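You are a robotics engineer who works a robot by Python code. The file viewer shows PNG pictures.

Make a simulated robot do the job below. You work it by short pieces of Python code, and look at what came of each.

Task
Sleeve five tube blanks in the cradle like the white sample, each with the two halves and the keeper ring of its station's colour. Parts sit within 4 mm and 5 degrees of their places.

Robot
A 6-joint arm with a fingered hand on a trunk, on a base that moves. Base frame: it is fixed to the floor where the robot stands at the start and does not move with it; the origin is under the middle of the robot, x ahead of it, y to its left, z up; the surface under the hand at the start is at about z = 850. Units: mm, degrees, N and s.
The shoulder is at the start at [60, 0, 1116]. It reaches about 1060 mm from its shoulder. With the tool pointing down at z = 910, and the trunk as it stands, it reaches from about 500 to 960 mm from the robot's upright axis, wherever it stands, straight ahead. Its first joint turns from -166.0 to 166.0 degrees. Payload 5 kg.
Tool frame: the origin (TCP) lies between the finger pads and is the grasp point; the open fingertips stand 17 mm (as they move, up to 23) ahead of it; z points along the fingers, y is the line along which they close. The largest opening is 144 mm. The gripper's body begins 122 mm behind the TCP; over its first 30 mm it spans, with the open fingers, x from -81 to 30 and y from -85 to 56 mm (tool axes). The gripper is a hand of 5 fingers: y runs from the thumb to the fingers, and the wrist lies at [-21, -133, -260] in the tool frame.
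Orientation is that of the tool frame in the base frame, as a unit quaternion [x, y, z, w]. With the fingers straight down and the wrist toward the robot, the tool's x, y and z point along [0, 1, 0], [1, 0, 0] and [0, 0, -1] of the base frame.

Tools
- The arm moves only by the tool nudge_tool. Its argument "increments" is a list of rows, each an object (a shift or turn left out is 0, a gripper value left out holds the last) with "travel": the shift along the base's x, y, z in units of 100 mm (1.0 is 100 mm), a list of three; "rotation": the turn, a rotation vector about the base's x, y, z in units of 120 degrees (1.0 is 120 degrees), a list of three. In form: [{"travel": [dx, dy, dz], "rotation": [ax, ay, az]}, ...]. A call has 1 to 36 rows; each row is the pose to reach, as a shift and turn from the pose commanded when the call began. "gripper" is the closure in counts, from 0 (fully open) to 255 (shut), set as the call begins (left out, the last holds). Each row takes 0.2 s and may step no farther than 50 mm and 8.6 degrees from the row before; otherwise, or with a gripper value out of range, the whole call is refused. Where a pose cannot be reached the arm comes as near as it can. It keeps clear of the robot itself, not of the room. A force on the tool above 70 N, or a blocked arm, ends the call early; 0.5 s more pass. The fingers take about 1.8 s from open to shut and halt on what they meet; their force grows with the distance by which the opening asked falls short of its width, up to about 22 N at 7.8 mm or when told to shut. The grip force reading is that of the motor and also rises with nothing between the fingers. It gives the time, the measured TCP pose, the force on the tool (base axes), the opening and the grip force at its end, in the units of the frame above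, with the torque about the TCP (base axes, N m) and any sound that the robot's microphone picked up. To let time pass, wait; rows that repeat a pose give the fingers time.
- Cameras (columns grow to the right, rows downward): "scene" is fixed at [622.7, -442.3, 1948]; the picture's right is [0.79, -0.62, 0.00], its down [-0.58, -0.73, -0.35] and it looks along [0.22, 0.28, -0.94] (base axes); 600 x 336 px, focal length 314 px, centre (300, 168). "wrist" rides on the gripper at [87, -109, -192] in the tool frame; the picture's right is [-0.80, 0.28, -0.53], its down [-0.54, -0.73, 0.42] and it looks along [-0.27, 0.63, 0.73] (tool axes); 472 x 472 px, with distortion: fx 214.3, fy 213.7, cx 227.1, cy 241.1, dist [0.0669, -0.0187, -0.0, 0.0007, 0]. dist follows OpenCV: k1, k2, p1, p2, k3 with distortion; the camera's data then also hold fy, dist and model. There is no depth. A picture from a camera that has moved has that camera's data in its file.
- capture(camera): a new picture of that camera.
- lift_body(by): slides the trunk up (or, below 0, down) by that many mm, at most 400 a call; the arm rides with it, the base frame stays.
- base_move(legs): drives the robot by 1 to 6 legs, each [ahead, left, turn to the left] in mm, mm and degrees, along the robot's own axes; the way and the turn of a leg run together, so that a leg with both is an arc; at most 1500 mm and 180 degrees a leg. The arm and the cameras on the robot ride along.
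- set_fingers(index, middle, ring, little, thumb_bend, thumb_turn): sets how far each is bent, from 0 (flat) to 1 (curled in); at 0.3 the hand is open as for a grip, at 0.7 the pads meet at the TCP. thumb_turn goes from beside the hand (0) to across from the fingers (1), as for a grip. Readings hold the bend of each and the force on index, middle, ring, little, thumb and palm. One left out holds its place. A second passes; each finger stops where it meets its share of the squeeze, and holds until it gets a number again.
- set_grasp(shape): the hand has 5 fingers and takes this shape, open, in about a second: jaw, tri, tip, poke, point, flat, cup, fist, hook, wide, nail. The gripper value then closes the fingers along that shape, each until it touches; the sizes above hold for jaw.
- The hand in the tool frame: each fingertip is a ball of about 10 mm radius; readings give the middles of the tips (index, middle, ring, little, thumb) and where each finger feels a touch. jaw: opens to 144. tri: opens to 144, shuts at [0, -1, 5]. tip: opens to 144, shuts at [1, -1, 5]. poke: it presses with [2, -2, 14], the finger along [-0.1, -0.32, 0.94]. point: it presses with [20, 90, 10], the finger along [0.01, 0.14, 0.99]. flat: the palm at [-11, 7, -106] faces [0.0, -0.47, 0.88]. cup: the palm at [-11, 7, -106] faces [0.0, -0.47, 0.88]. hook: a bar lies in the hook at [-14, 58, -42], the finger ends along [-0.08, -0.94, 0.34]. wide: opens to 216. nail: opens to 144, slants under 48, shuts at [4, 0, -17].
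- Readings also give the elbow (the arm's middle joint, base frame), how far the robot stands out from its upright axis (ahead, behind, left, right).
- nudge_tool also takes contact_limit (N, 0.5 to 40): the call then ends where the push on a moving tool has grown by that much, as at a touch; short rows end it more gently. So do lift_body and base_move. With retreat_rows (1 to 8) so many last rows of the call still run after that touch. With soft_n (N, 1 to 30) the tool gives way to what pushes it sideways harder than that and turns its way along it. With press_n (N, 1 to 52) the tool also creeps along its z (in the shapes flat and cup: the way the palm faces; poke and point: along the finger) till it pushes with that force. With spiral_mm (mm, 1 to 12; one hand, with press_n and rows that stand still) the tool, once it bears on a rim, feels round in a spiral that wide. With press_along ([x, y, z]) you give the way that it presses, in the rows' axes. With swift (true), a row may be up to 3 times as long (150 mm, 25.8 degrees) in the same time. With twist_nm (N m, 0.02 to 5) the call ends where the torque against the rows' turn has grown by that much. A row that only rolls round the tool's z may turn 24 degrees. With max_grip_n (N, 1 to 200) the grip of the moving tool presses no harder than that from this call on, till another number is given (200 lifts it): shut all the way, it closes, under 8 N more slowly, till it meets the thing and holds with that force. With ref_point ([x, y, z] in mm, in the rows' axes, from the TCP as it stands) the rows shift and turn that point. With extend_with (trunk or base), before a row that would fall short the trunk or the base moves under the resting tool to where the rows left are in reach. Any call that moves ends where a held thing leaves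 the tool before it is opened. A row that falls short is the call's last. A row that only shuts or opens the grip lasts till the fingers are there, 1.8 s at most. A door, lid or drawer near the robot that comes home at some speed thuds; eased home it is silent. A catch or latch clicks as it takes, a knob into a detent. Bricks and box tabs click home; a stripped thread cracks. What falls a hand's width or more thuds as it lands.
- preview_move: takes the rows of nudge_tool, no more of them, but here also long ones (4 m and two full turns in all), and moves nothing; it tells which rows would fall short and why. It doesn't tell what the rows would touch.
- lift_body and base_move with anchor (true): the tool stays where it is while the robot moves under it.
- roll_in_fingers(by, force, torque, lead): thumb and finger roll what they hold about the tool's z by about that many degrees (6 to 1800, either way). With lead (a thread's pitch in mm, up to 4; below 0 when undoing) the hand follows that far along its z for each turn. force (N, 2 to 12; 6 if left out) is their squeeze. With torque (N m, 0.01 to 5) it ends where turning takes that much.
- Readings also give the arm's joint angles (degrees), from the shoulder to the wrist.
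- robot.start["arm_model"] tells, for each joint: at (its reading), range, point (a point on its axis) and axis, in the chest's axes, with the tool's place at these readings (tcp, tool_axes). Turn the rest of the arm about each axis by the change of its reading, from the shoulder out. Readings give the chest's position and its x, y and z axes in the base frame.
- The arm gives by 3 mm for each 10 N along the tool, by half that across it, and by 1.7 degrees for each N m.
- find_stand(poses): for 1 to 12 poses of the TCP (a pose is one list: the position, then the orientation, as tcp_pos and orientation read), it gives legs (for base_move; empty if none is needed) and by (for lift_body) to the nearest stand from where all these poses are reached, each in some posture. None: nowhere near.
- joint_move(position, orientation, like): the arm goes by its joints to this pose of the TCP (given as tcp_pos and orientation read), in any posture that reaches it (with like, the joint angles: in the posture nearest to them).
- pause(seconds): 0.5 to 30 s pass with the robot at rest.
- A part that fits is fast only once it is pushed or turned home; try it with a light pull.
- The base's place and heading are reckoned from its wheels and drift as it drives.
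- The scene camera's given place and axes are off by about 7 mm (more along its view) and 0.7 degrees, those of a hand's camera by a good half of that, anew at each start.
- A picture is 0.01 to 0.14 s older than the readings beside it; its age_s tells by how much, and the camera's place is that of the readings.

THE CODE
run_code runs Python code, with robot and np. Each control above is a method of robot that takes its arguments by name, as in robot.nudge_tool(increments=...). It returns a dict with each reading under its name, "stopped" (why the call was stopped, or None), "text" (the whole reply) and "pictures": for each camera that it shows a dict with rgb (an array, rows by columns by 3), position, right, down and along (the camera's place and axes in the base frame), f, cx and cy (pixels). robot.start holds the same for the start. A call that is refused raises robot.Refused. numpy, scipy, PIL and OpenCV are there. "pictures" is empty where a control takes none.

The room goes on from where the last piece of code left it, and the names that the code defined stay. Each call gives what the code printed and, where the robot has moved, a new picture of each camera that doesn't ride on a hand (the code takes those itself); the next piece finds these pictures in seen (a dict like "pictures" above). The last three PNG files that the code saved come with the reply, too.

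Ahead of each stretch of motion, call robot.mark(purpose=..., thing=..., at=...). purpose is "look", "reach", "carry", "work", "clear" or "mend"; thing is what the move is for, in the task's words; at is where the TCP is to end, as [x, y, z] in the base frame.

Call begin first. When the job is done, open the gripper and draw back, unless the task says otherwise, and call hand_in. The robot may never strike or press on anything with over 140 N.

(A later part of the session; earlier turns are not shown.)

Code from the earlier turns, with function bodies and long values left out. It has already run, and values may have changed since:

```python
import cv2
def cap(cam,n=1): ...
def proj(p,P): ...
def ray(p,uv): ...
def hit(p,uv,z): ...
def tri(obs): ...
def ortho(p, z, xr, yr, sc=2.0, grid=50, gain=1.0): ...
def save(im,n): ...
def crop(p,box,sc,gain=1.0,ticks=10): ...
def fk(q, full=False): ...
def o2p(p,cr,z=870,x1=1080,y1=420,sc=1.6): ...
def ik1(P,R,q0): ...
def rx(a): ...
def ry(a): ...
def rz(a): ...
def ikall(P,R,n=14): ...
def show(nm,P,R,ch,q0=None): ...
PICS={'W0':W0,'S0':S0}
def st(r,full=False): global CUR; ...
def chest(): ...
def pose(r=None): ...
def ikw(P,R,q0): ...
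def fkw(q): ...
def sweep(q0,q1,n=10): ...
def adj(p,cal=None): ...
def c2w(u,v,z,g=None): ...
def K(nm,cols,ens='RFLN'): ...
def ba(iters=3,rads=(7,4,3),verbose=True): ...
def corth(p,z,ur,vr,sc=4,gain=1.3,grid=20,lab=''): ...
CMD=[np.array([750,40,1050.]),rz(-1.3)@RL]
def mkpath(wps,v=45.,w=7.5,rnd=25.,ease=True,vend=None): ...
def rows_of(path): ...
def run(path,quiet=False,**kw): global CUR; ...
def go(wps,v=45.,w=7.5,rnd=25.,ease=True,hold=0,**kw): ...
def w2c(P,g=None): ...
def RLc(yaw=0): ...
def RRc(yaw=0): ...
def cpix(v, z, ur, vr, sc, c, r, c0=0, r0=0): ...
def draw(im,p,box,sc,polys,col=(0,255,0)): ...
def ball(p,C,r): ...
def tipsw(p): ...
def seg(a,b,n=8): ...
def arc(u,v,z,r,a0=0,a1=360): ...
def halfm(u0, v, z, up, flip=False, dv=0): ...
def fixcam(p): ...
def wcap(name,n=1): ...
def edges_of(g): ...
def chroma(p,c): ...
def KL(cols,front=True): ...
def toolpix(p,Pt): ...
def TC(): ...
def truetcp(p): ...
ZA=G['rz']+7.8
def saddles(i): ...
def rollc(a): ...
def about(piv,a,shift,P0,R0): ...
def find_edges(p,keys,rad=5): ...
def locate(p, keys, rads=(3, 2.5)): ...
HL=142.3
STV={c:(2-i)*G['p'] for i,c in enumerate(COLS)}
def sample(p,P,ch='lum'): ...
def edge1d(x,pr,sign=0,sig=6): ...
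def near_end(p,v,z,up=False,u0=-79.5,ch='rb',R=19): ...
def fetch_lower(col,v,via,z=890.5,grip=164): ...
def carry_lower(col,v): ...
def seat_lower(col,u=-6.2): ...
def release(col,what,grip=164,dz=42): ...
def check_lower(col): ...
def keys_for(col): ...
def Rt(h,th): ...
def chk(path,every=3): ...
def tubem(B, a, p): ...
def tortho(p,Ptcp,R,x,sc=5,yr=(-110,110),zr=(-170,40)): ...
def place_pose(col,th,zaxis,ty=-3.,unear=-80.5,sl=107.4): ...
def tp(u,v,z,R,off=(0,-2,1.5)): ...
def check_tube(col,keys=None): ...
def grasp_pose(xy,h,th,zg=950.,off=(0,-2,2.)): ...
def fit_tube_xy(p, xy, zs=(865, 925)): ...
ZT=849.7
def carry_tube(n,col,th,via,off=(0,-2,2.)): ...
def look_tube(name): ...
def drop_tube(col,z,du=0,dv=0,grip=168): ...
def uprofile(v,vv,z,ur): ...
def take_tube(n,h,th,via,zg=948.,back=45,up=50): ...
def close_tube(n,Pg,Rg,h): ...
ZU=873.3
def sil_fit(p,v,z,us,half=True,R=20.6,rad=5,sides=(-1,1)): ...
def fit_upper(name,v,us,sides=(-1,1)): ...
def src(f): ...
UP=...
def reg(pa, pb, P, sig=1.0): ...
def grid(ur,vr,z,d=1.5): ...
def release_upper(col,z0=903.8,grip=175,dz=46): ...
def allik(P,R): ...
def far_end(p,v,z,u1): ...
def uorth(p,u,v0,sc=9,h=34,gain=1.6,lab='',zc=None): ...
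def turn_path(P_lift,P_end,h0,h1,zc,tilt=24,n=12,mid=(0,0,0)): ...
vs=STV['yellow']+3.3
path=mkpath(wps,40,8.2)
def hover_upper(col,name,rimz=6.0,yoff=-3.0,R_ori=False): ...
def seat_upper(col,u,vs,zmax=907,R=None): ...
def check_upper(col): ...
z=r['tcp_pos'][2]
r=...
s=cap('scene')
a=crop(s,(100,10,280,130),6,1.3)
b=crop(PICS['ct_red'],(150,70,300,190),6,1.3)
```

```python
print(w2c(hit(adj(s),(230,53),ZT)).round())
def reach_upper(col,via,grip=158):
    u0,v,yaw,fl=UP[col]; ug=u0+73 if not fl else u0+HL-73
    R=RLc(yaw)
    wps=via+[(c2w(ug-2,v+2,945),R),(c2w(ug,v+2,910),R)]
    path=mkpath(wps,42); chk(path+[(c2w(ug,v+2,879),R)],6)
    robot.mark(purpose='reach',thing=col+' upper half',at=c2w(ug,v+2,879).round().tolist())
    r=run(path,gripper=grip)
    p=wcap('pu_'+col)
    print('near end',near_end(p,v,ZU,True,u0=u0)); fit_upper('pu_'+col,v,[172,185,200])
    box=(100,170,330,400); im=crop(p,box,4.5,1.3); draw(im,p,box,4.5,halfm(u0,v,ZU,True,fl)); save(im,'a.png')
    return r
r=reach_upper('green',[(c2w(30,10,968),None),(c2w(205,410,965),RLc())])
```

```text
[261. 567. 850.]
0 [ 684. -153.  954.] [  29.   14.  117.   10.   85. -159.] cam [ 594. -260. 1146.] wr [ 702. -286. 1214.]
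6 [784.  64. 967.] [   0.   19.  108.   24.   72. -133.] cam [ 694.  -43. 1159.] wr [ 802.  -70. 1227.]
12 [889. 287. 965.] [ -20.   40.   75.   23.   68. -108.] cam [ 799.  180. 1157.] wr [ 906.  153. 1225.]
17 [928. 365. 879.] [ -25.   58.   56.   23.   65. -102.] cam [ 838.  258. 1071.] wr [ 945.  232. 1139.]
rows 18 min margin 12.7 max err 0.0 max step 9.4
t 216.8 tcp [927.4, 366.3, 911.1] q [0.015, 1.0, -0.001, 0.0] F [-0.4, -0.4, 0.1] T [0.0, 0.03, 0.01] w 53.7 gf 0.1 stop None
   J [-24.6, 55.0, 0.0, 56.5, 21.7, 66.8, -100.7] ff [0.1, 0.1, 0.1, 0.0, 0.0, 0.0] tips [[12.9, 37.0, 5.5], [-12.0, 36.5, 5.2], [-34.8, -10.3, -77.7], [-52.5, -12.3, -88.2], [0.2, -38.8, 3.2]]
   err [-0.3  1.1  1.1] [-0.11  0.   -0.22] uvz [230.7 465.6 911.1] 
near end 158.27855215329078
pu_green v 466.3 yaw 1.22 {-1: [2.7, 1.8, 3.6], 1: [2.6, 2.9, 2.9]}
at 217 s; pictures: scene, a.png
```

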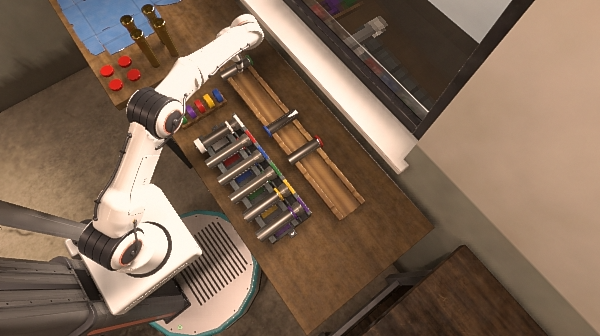

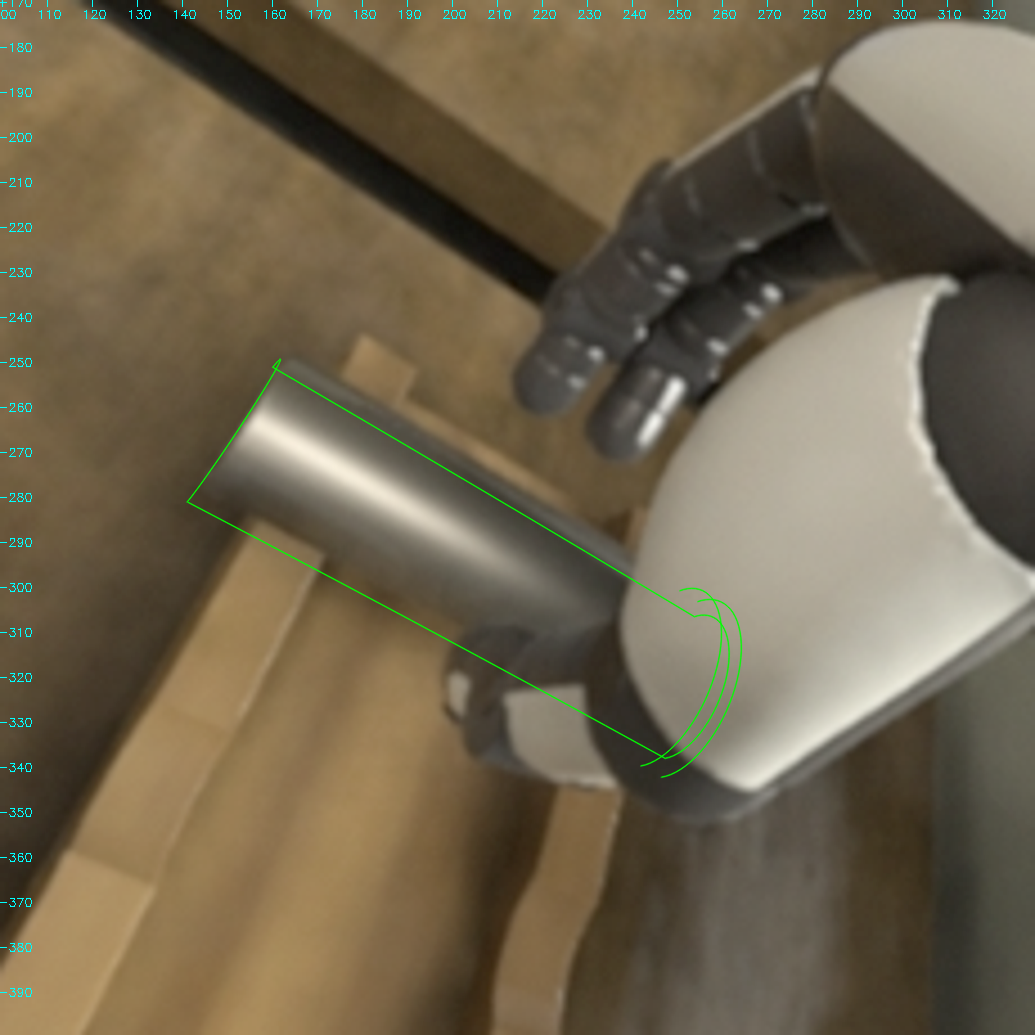

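```python
def grip_upper(col,u,v,yaw,zc=879.6,R=None):
    R=RLc(yaw) if R is None else R
    r=go([(c2w(u,v,899),R),(c2w(u,v,zc),R)],v=10,ease=False,contact_limit=4)
    p=wcap('gu_'+col); z=(r['tcp_pos'][2]+truetcp(p)[0][2])/2; print('z',round(z,1))
    if r['stopped'] or not 878.3<z<880.6: print('NOT CLOSED'); return r
    r=run([tuple(CMD)]*2,gripper=255,max_grip_n=10); print(r.get('touch'))
    p=wcap('ku_'+col); t=w2c(truetcp(p)[0]); ne=near_end(p,v-2.5,ZU,True,u0=u-73); print('near end',ne,'off',t[0]-ne); fit_upper('ku_'+col,v-2.5,[172,185,200])
    box=(100,170,330,400); im=crop(p,box,4.5,1.3); draw(im,p,box,4.5,halfm(ne,v-2.5,ZU,True)); save(im,'a.png')
    return r
r=grip_upper('green',231.3,466.3,0.5)
```

```text
t 218.6 tcp [925.4, 368.5, 880.4] q [0.01, 1.0, -0.001, 0.0] F [-0.3, -0.3, -0.2] T [-0.02, 0.0, -0.01] w 53.7 gf 0.1 stop None
   J [-24.8, 57.4, 0.0, 56.5, 23.3, 64.9, -102.2] ff [0.0, 0.1, 0.0, 0.1, 0.0, 0.0] tips [[12.9, 37.0, 5.5], [-12.0, 36.5, 5.2], [-34.8, -10.3, -77.7], [-52.5, -12.3, -88.2], [0.2, -38.8, 3.2]]
   err [-2.6  1.6  0.8] [-0.11  0.   -0.15] uvz [228.7 467.8 880.4] 
z 880.7
NOT CLOSED
at 219 s; pictures: scene
```

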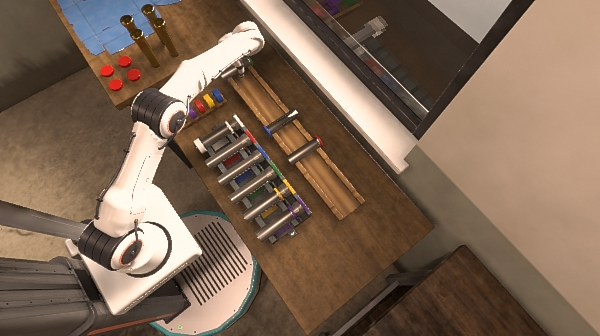

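```python
def close_upper(col,P,R):
    r=run([(P,R)]*3,gripper=255,max_grip_n=10); print(r.get('touch'))
    c=w2c(P); u,v=c[0],c[1]
    p=wcap('ku_'+col); t=w2c(truetcp(p)[0]); ne=near_end(p,t[1]-2.5,ZU,True,u0=t[0]-72); print('near end',ne,'off',t[0]-ne); fit_upper('ku_'+col,t[1]-2.5,[172,185,200])
    box=(100,170,330,400); im=crop(p,box,4.5,1.3); draw(im,p,box,4.5,halfm(ne,t[1]-2.5,ZU,True)); save(im,'a.png')
    return r
r=close_upper('green',c2w(231.5,466.3,878.8),CMD[1].copy())
```

```text
t 220.3 tcp [927.0, 366.7, 880.7] q [0.011, 1.0, -0.001, 0.0] F [0.5, -0.7, 0.1] T [-0.05, -0.01, -0.01] w 36.0 gf 10.0 stop None
   J [-24.7, 57.5, 0.0, 56.6, 23.4, 64.8, -102.2] ff [5.7, 3.9, 0.1, 0.0, 9.8, 0.1] tips [[11.5, 25.7, 5.1], [-11.9, 25.2, 4.8], [-34.6, -9.8, -85.9], [-51.3, -10.1, -95.4], [0.4, -31.4, 4.0]]
   err [-1.2 -0.2  1.9] [-0.11  0.   -0.27] uvz [230.3 466.  880.7] 
[[11.1, 18.3, 5.7], [-11.8, 18.5, 4.7], None, None, [0.1, -23.2, 5.0]]
near end 158.64881422658846 off 71.23664877504544
ku_green v 465.3 yaw 1.02 {-1: [0.8, 3.0, 0.3], 1: [-0.3, 0.2, 1.3]}
at 220 s; pictures: scene, a.png
```

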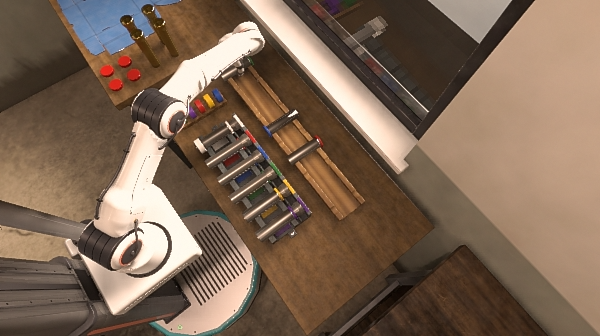

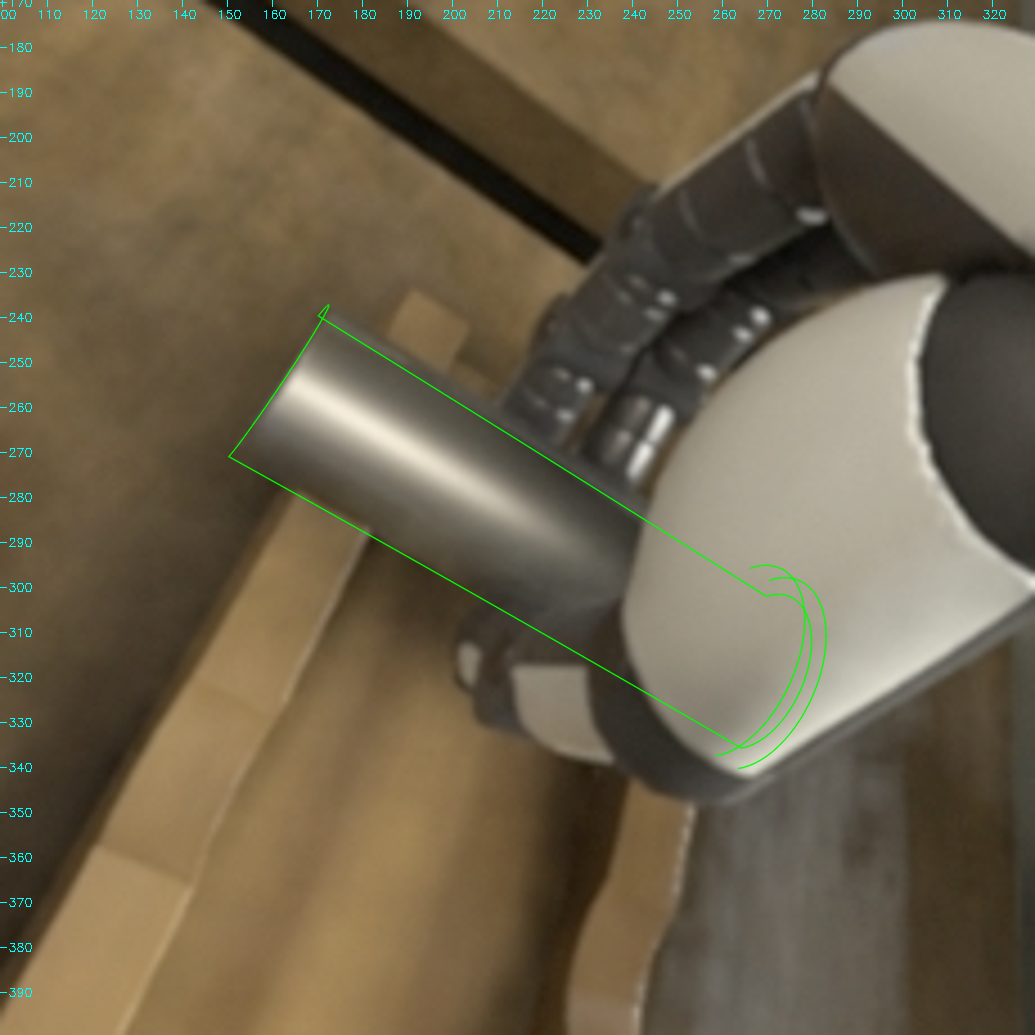

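```python
vs=STV['green']+2.3
wps=[(c2w(231.5,466.3,928),None),(c2w(205,400,962),RLc(.2)),(c2w(20,vs+35,962),RLc()),(c2w(-8,vs,950),None),(c2w(-8,vs,927),None)]
chk(mkpath(wps,40),5)
robot.mark(purpose='carry',thing='green upper half',at=c2w(-8,vs,904).round().tolist())
r=go(wps,v=40,hold=1); print(r.get('touch'))
p=hover_upper('green','hu_green',rimz=5.2,yoff=-2.3)
```

```text
0 [928. 367. 897.] [ -25.   57.   56.   22.   67. -102.] cam [ 839.  259. 1089.] wr [ 947.  234. 1157.]
5 [861. 231. 962.] [ -15.   33.   87.   25.   66. -115.] cam [ 772.  124. 1154.] wr [ 879.   97. 1222.]
10 [767.  57. 962.] [   1.   16.  112.   24.   71. -135.] cam [ 678.  -49. 1154.] wr [ 785.  -76. 1222.]
15 [677. -91. 939.] [  22.   10.  124.   16.   78. -155.] cam [ 587. -197. 1131.] wr [ 694. -224. 1199.]
16 [677. -91. 927.] [  22.   12.  124.   17.   76. -155.] cam [ 587. -197. 1119.] wr [ 694. -224. 1187.]
rows 17 min margin 16.5 max err 0.0 max step 7.9
t 224.7 tcp [674.4, -91.5, 926.0] q [0.01, 1.0, 0.0, 0.0] F [0.4, -0.6, -2.1] T [-0.01, 0.03, -0.02] w 35.4 gf 10.0 stop None
   J [22.0, 11.4, 0.0, 124.4, 17.0, 76.5, -155.3] ff [5.6, 3.7, 0.0, 0.1, 9.0, 0.1] tips [[12.0, 25.3, 5.6], [-11.9, 25.2, 4.8], [-35.2, -6.5, -92.3], [-52.0, -7.3, -100.1], [0.4, -31.4, 4.0]]
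   err [-2.2 -0.8 -1. ] [0.   0.   0.35] uvz [-10.2   1.4 926. ] 
[[11.5, 17.5, 4.3], [-12.0, 17.5, 5.7], None, None, [-1.0, -24.3, 4.9]]
locate n 32 dp [ 0.5  -0.11  0.23  0.   -0.02 -0.01] rms 1.05 tcp [ -9.8   1.9 927. ]
near end -81.1 cmd [ -8.    2.3 927. ] sil {-1: [3.7, -1.1, -0.9, -0.6], 1: [1.0, -5.0, -4.8, nan]}
at 225 s; pictures: scene, a.png
```

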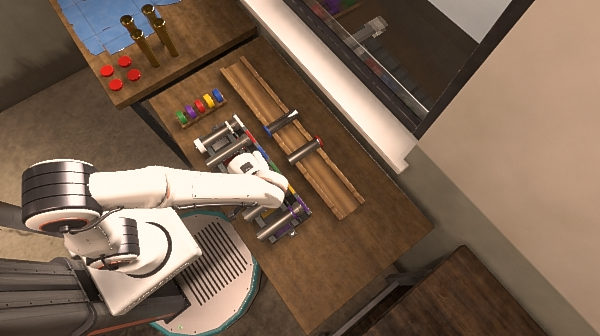

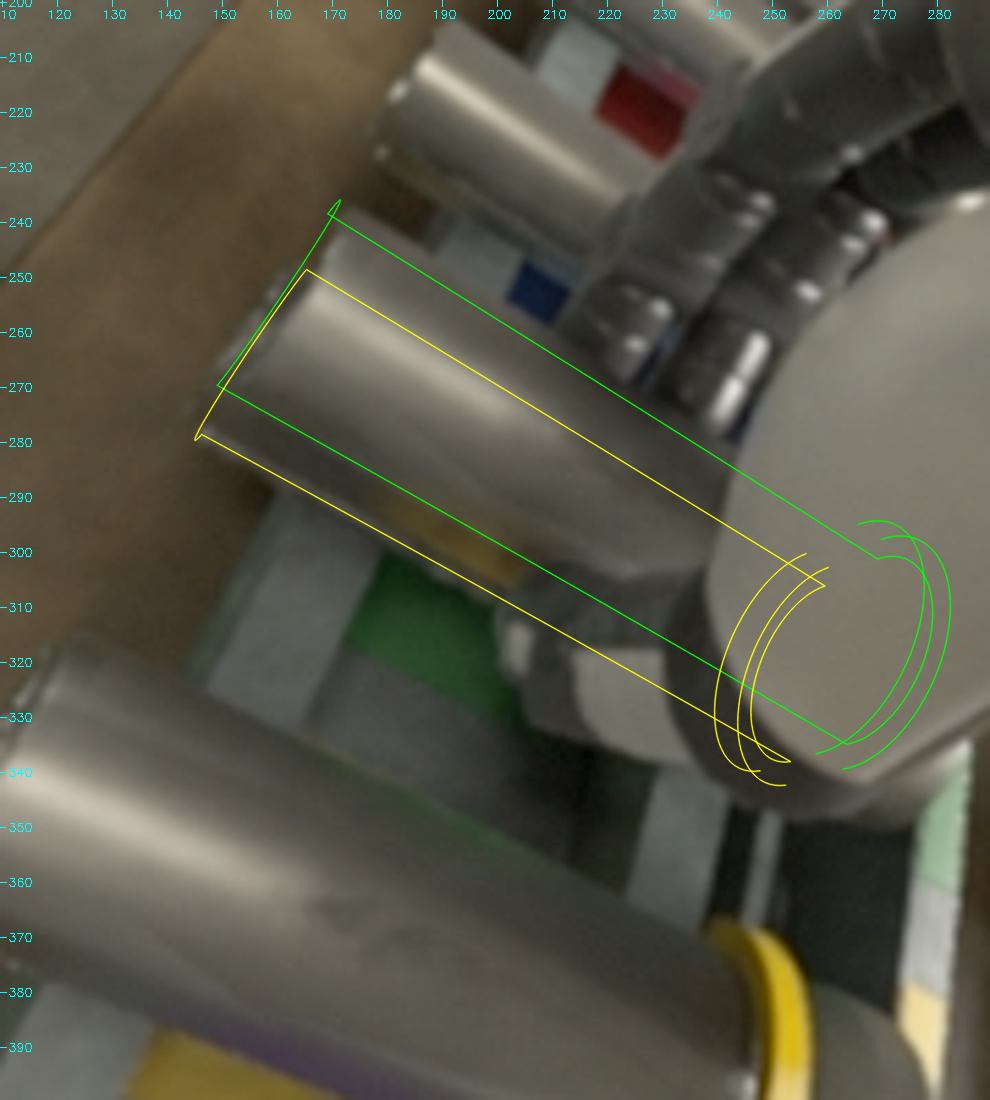

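```python
r=seat_upper('green',-7.0,vs+.3)
z=r['tcp_pos'][2]; t=w2c(truetcp(PICS['su_green'])[0])
if r['stopped'] and z<906.2 and abs(t[0]+8)<1.6:
    r=release_upper('green',z0=z,grip=176); check_upper('green')
else:
    p=PICS['su_green']; box=(110,200,290,400); im=crop(p,box,5.5,1.4); draw(im,p,box,5.5,halfm(-79.3,STV['green'],ZA,True)); save(im,'a.png')
```

```text
t 226.5 tcp [676.7, -91.6, 903.8] q [0.01, 1.0, 0.0, 0.0] F [-0.9, -0.1, -0.5] T [0.05, 0.02, -0.04] w 36.5 gf 9.6 stop stopped in row 5: the force on the tool changed by as much as was asked; the commanded pose now lies on the row's line, as far along as the tool got
   J [22.0, 14.3, 0.0, 124.7, 19.1, 73.4, -156.5] ff [5.6, 4.3, 0.0, 0.0, 9.3, 0.1] tips [[12.0, 25.3, 5.6], [-13.4, 25.9, 5.2], [-35.6, -6.3, -93.2], [-52.0, -7.3, -100.1], [1.4, -31.6, 3.6]]
   TEXT: time_s: 226.5 | stopped in row 5: the force on the tool changed by as much as was asked; the commanded pose now lies on the row's line, as far along as the tool got
   err [-1.  -1.2  4.8] [0.   0.   0.35] uvz [ -7.9   1.4 903.8] 
[[11.8, 18.0, 5.2], [-12.7, 18.3, 5.5], None, None, [1.1, -23.6, 4.7]]
locate n 23 dp [-0.06  0.35 -0.16  0.01  0.01  0.01] rms 0.58 tcp [ -8.2   1.7 903.6]
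t 229.0 tcp [676.1, -91.3, 949.9] q [0.01, 1.0, 0.0, 0.001] F [0.2, -0.5, 0.0] T [0.01, 0.04, -0.01] w 45.9 gf 0.0 stop None
   J [21.9, 9.1, 0.0, 123.4, 15.0, 79.7, -154.2] ff [0.0, 0.0, 0.0, 0.1, 0.0, 0.1] tips [[12.2, 31.8, 5.0], [-11.3, 32.2, 5.0], [-35.4, -10.1, -79.0], [-51.2, -11.0, -88.1], [1.5, -33.4, 4.2]]
   err [-0.6  0.3  0.1] [-0.   -0.11  0.35] uvz [ -8.5   1.6 949.9] 
locate n 39 dp [ 0.27  0.13  0.15  0.02 -0.01 -0.01] rms 0.85 tcp [ -8.1   2.1 950.1]
at 229 s; pictures: scene, a.png
```

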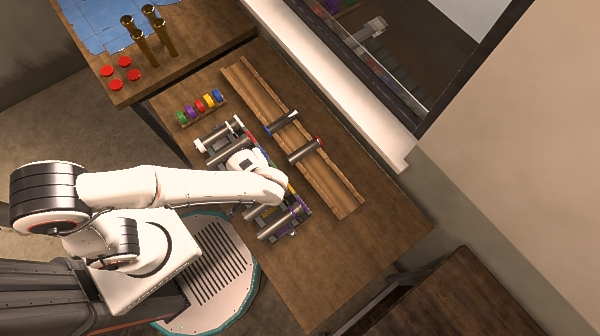

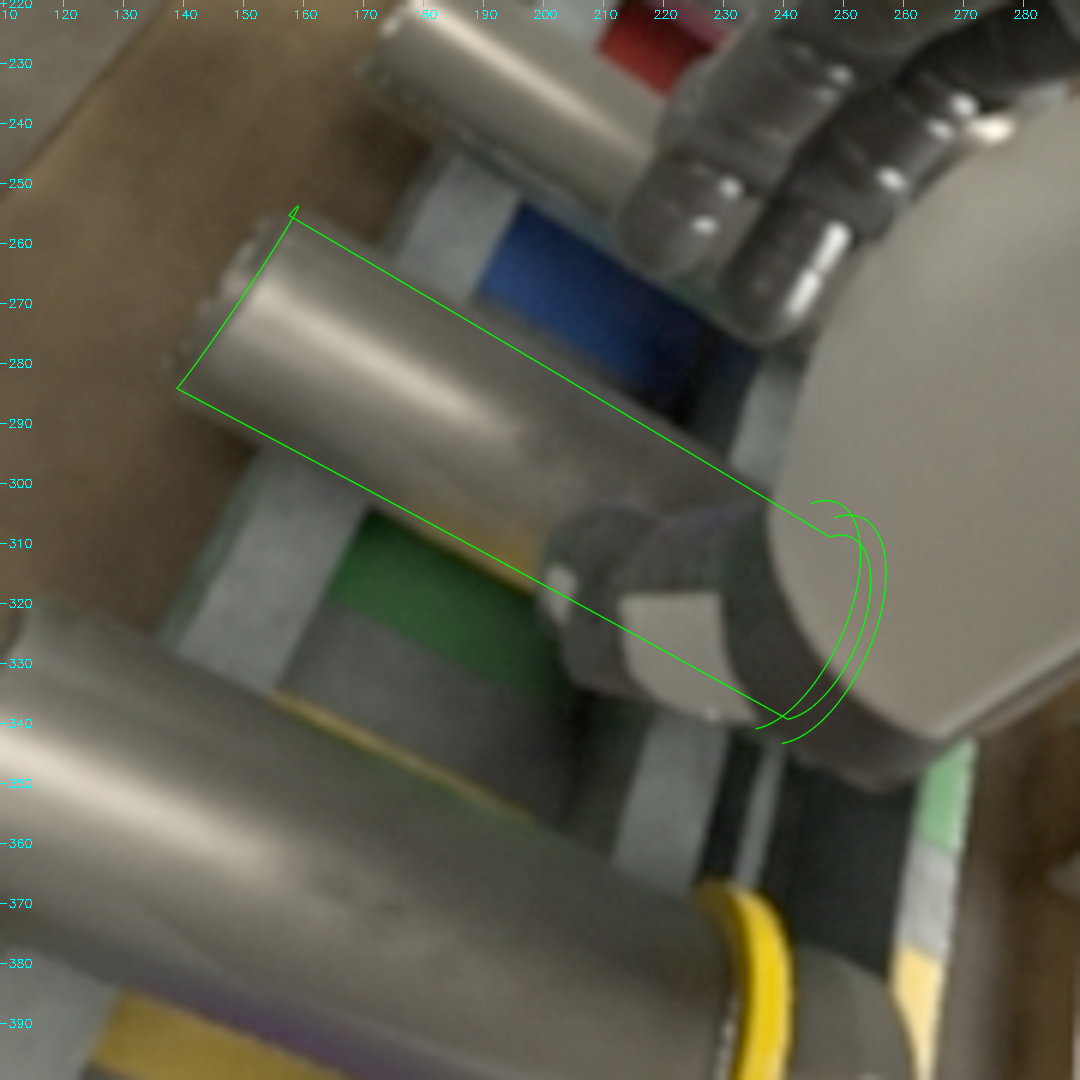

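```python
def vis(p,P):
    pa=adj(p); uv=proj(pa,P); d=P-pa['position']
    return (d@pa['along']>.4*np.linalg.norm(d)) and 5<uv[0]<467 and 5<uv[1]<467
ims=[]
for n,col in [('ct_red','blue'),('ht_red','blue'),('c_blue','blue'),('ct_blue','green'),('ht_blue','green'),('ct_green','yellow'),('ct_yellow','purple'),('ct_red','red')]:
    p=PICS[n]; v=STV[col]
    im=corth(p,896.4,(40,80),(v-34,v+34),sc=6.4,gain=1.5,grid=1000,lab=n+' '+col)
    for u in (56,63):
        for sgn in (-1,1): cv2.line(im,(int((34-sgn*18)*6.4),int((80-u)*6.4)),(int((34-sgn*33)*6.4),int((80-u)*6.4)),(0,255,0),1)
    C=w2c(adj(p)['position']); print(n,col,C.round(),'du per mm z',round((59.5-C[0])/(C[2]-896),2))
    ims.append(im)
save(np.vstack([np.hstack(ims[:4]),np.hstack(ims[4:])]),'a.png')
```

```text
ct_red blue [ -47.   52. 1162.] du per mm z 0.4
ht_red blue [ -20.   50. 1129.] du per mm z 0.34
c_blue blue [ -88.  -30. 1142.] du per mm z 0.6
ct_blue green [ -21.  -26. 1167.] du per mm z 0.3
ht_blue green [ -20.  -28. 1131.] du per mm z 0.34
ct_green yellow [ -21. -110. 1167.] du per mm z 0.3
ct_yellow purple [ -40. -188. 1163.] du per mm z 0.37
ct_red red [ -47.   52. 1162.] du per mm z 0.4
at 229 s; pictures: a.png
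```

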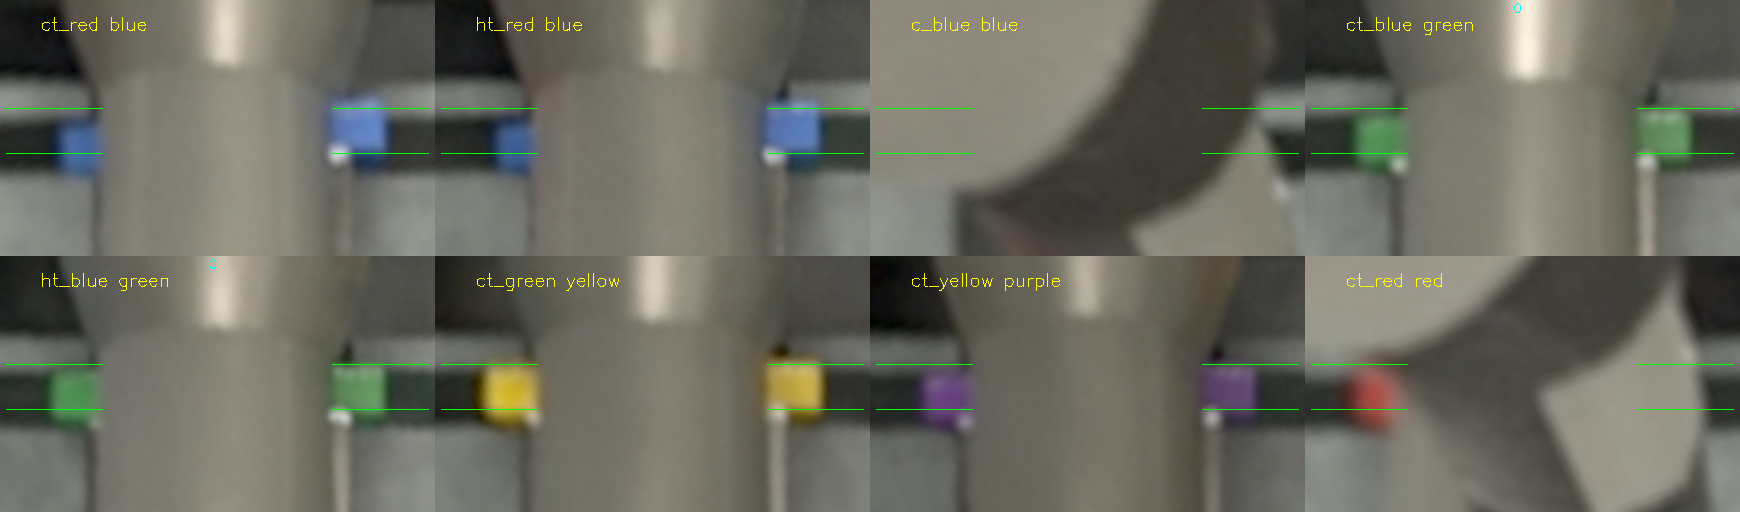

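```python
Rb=rollc(6)@RLc()
robot.mark(purpose='work',thing='blue lower half',at=c2w(59.3,82.4,911.5).round().tolist())
r=go([(c2w(52,75,950),Rb),(c2w(59.3,82.4,924),Rb)],v=35,gripper=181)
p=wcap('fix0'); locate(p,keys_for('blue')+K('s',['green'],'RFLN'))
T,R=truetcp(p); print('tips',w2c(T+np.array(p['tips'])@R.T).round(1)[[0,1,4]])
box=(100,200,330,430); im=crop(p,box,4.5,1.4); draw(im,p,box,4.5,halfm(-79.3,STV['blue'],ZA,False)); save(im,'a.png')
```

```text
t 230.8 tcp [743.8, -8.1, 923.5] q [0.011, 0.999, 0.051, 0.0] F [0.8, -0.5, 0.0] T [0.03, 0.01, 0.0] w 43.7 gf 0.0 stop None
   J [12.7, 19.9, 0.0, 115.6, 26.3, 76.0, -151.6] ff [0.0, 0.0, 0.0, 0.1, 0.0, 0.1] tips [[12.6, 31.4, 4.9], [-12.1, 31.4, 5.4], [-35.0, -10.2, -77.7], [-51.2, -11.0, -88.1], [0.1, -31.4, 3.5]]
   err [-2.2  4.2 -0.5] [-0.15  0.07  0.24] uvz [ 57.   86.6 923.5] 
locate n 47 dp [ 0.27 -1.59  0.39  0.   -0.01 -0.02] rms 1.08 tcp [ 58.1  84.6 924.1]
tips [[ 45.3 116.3 922.4]
 [ 70.  116.4 921.9]
 [ 58.1  53.7 917.4]]
at 231 s; pictures: scene, a.png
```

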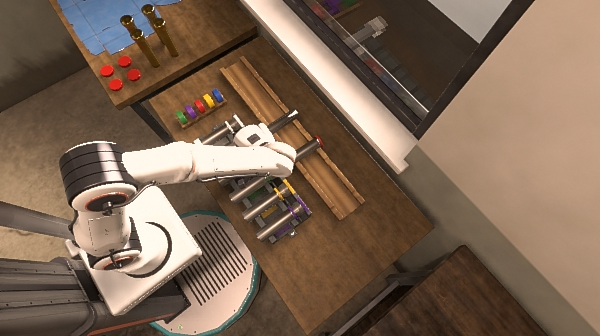

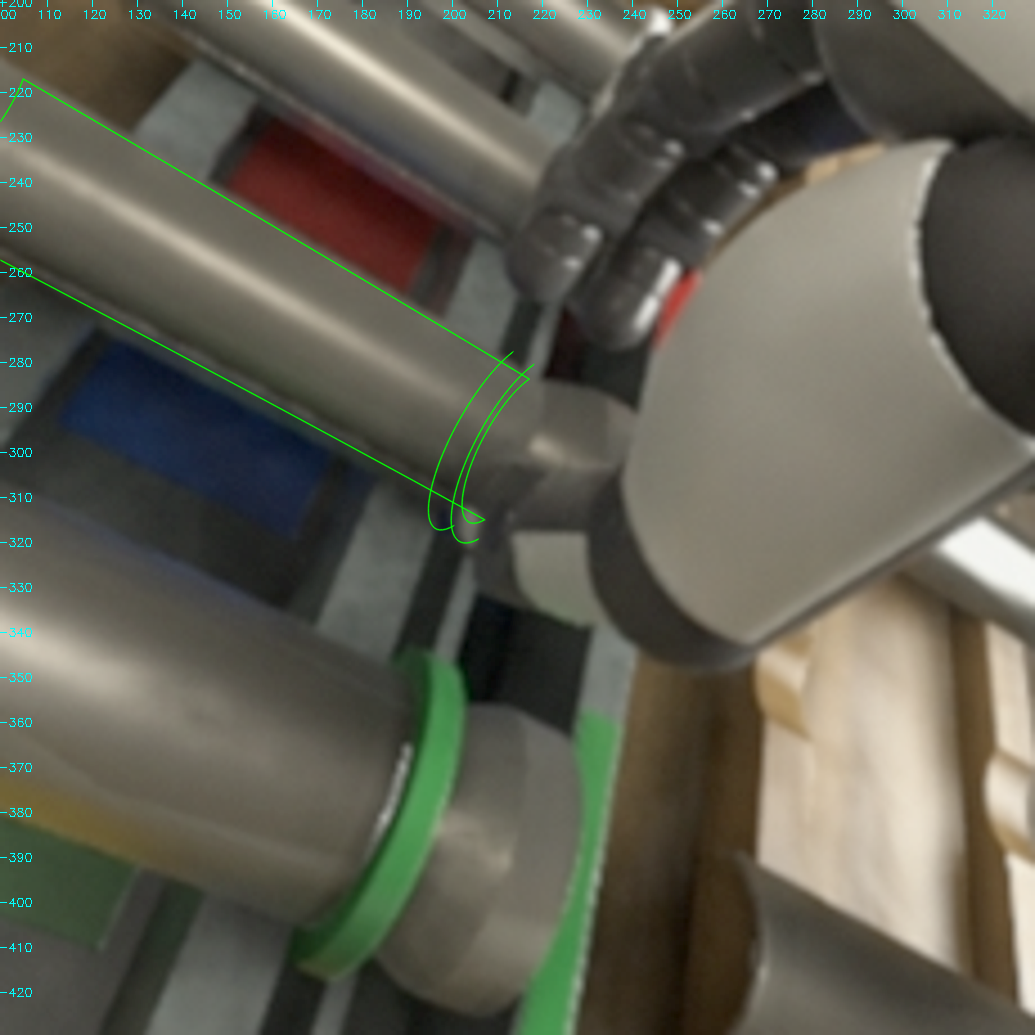

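```python
r=go([(c2w(59.8,80.2,918),Rb),(c2w(59.8,80.2,911.6),Rb)],v=3.5,ease=False,contact_limit=7); print(r.get('touch'))
p=wcap('fix1'); locate(p,keys_for('blue')+K('s',['green'],'RFLN'))
T,R=truetcp(p); print('tips',w2c(T+np.array(p['tips'])@R.T).round(1)[[0,1,4]])
if r.get('touch'): print([w2c(T+R@np.array(t)).round(1) for t in r['touch'] if t])
box=(60,200,290,350); a=crop(PICS['fix0'],box,5,1.4); b=crop(p,box,5,1.4); save(np.vstack([a,b]),'a.png')
```

```text
t 232.1 tcp [746.3, -12.4, 911.8] q [0.012, 0.999, 0.049, -0.001] F [-0.4, 0.5, 2.6] T [-0.04, -0.01, 0.0] w 42.1 gf 0.0 stop None
   J [12.9, 21.4, 0.0, 115.6, 27.1, 74.9, -152.5] ff [0.0, 0.0, 0.0, 0.1, 1.3, 0.0] tips [[12.6, 31.4, 4.9], [-12.1, 31.4, 5.4], [-35.0, -10.2, -77.7], [-51.2, -11.0, -88.1], [0.1, -31.4, 3.5]]
   err [-0.2  2.1  0.2] [-0.38  0.19  0.13] uvz [ 59.6  82.3 911.8] 
[None, None, None, None, [0.0, -29.4, 15.7]]
locate n 39 dp [ 0.42 -0.22  0.01 -0.01 -0.02 -0.01] rms 0.91 tcp [ 59.1  82.1 911.6]
tips [[ 46.4 113.8 909.9]
 [ 71.1 113.9 909.4]
 [ 59.   51.2 905. ]]
[array([ 59.1,  54.4, 893.1])]
at 232 s; pictures: scene, a.png
```

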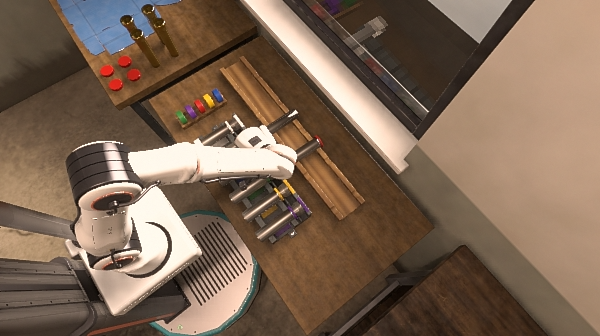

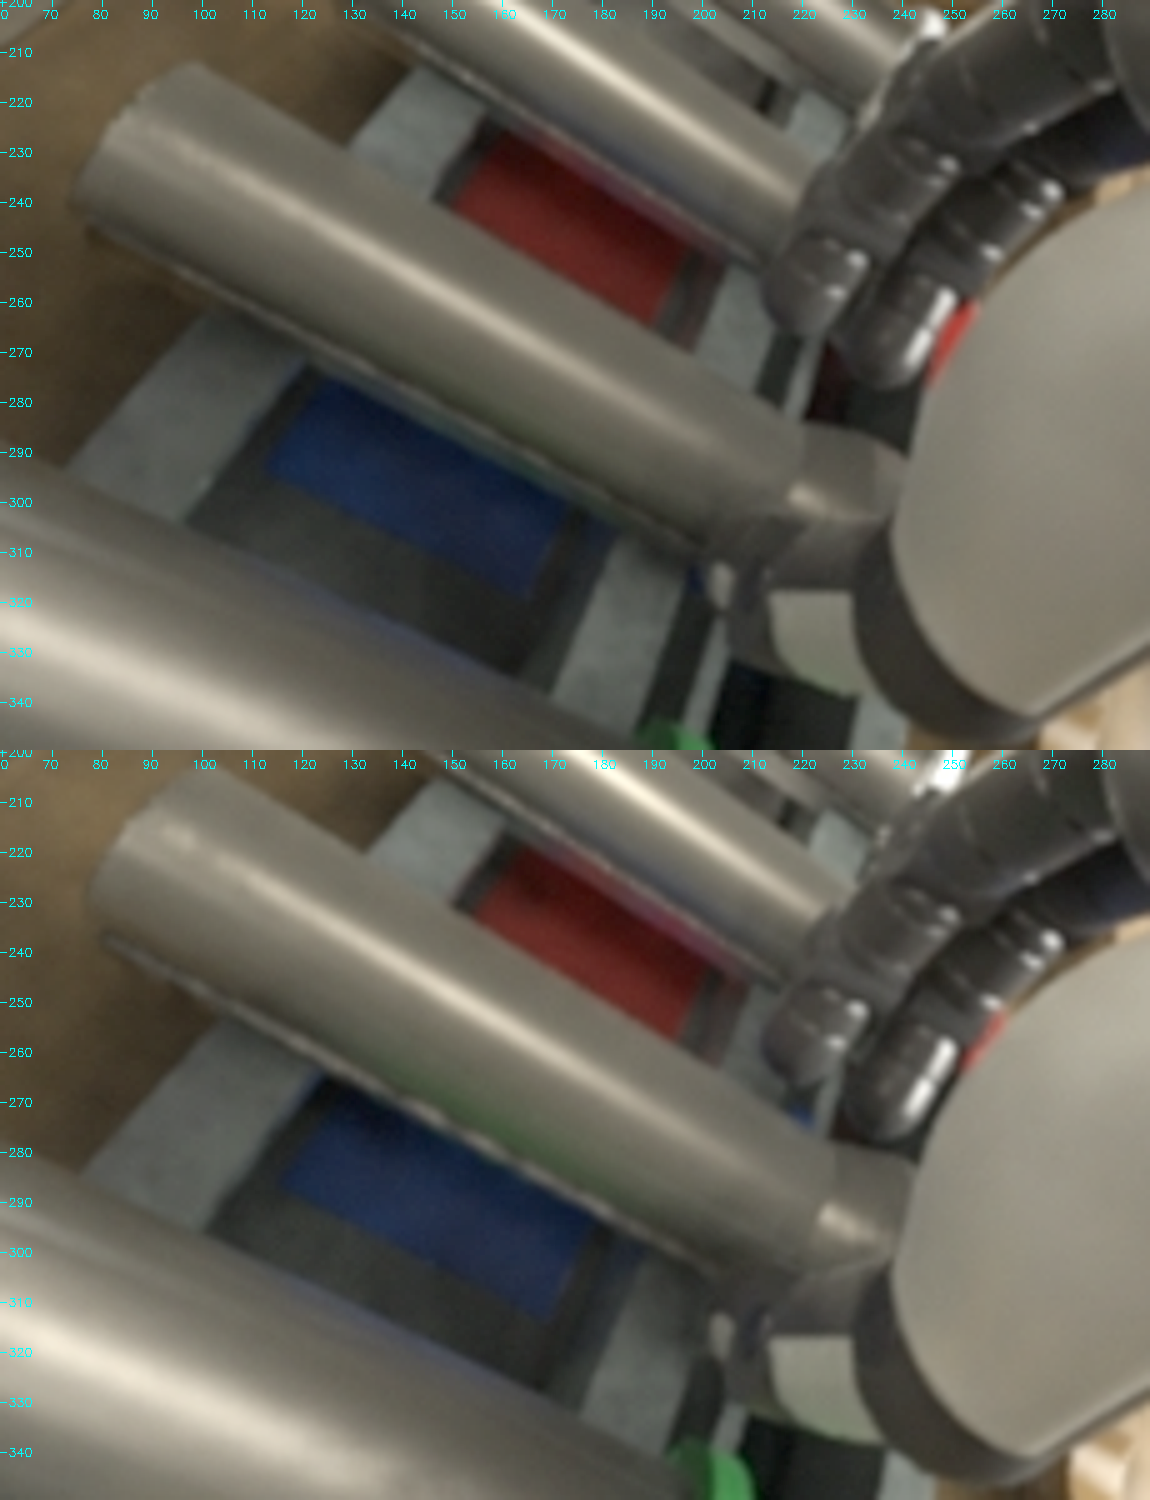

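```python
def rimprof(p,v,us,off=-19.3):
    zs=np.arange(882,912,.1); U,Z=np.meshgrid(us,zs); P=c2w(U,np.full_like(U,v+off),Z)
    return zs,sample(p,P,'lum').mean(1)
import matplotlib
```

```text
Traceback (most recent call last):
  File "code111", line 5, in <module>
    import matplotlib
ModuleNotFoundError: No module named 'matplotlib'
at 232 s; pictures: none, as the robot has not moved
```

```python
def vorth(p,v,ur=(-85,50),zr=(884,912),sc=6,lab='',gain=1.5):
    us=np.arange(ur[0],ur[1],1/sc); zs=np.arange(zr[1],zr[0],-1/sc); U,Z=np.meshgrid(us,zs); uv=proj(adj(p),c2w(U,np.full_like(U,v),Z)).astype(np.float32)
    im=cv2.remap(p['rgb'],uv[...,0],uv[...,1],cv2.INTER_CUBIC); im=np.clip(255*(im/255.)**(1/gain),0,255).astype(np.uint8).copy()
    y=int((zr[1]-895.5)*sc)
    for x in range(0,im.shape[1],60): cv2.line(im,(x,y),(x+8,y),(0,255,255),1)
    C=w2c(adj(p)['position'])
    cv2.putText(im,lab+' %.2f'%((v-C[1])/(C[2]-895)),(5,15),0,.5,(255,255,0),1); return im
L=[('fix0','blue'),('fix1','blue'),('ht_green','green'),('ht_yellow','yellow'),('hu_green','green'),('hu_yellow','yellow'),('fix0','red'),('fix1','red'),('ct_blue','blue'),('ct_red','red'),('ct_green','green'),('ct_yellow','yellow')]
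ims=[vorth(PICS[n],STV[c]-19.3,lab=n+' '+c) for n,c in L]
save(np.vstack([np.hstack(ims[i:i+2]) for i in range(0,len(ims),2)]),'a.png')
```

```text
at 232 s; pictures: a.png
```

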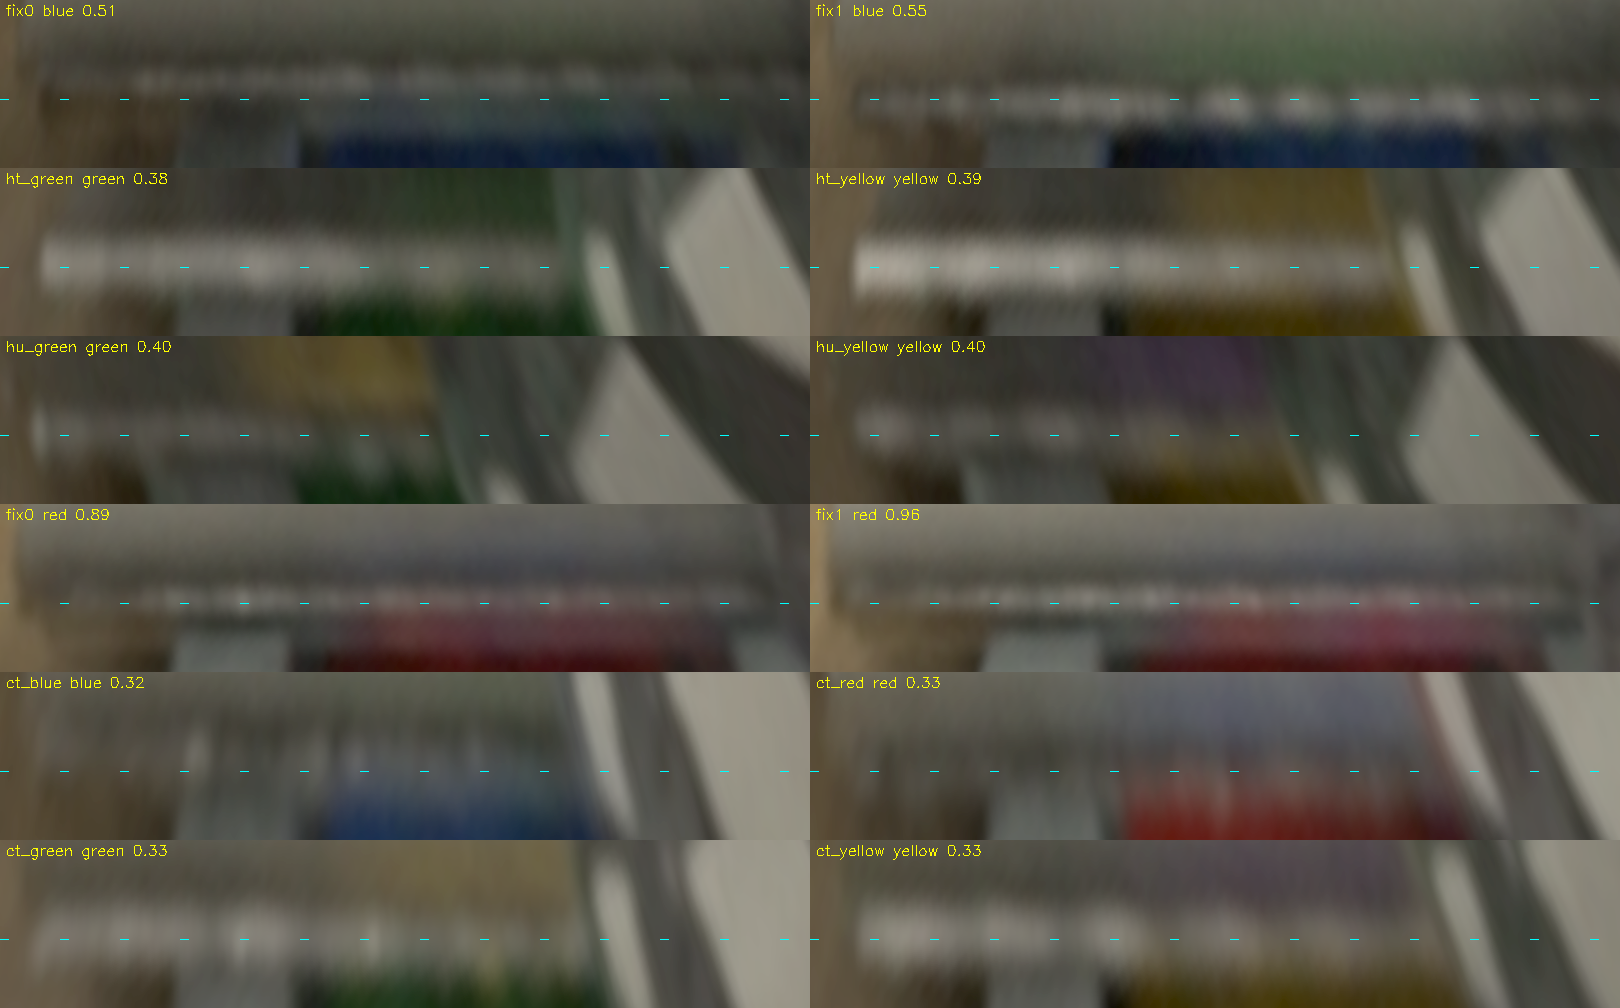

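```python
robot.mark(purpose='clear',thing='blue lower half',at=c2w(62,83,950).round().tolist())
r=go([(c2w(59.8,80.2,925),Rb),(c2w(64,84,952),RLc())],v=30)
p=wcap('fix2'); locate(p,keys_for('blue')+K('s',['green'],'RFLN'))
ims=[vorth(PICS[n],STV[c]-19.3,lab=n+' '+c) for n,c in [('fix0','blue'),('fix1','blue'),('fix2','blue'),('fix2','red')]]
save(np.vstack([np.hstack(ims[i:i+2]) for i in range(0,len(ims),2)]),'a.png')
box=(60,220,290,400); save(crop(p,box,5,1.4),'b.png')
```

```text
t 233.2 tcp [751.1, -6.7, 954.4] q [0.012, 1.0, 0.0, -0.002] F [0.0, -0.3, 0.2] T [0.0, 0.0, -0.02] w 42.1 gf 0.0 stop None
   J [9.3, 15.8, 0.0, 113.9, 21.0, 74.7, -142.2] ff [0.1, 0.0, 0.1, 0.1, 0.0, 0.0] tips [[12.6, 31.4, 4.9], [-12.1, 31.4, 5.4], [-35.0, -10.2, -77.7], [-51.2, -11.0, -88.1], [0.1, -31.4, 3.5]]
   err [0.3 4.2 2.4] [0.   0.23 0.12] uvz [ 64.2  88.2 954.4] 
locate n 56 dp [ 0.24 -0.5  -0.19 -0.02 -0.01 -0.03] rms 1.05 tcp [ 64.4  86.7 953.2]
at 233 s; pictures: scene, a.png, b.png
```

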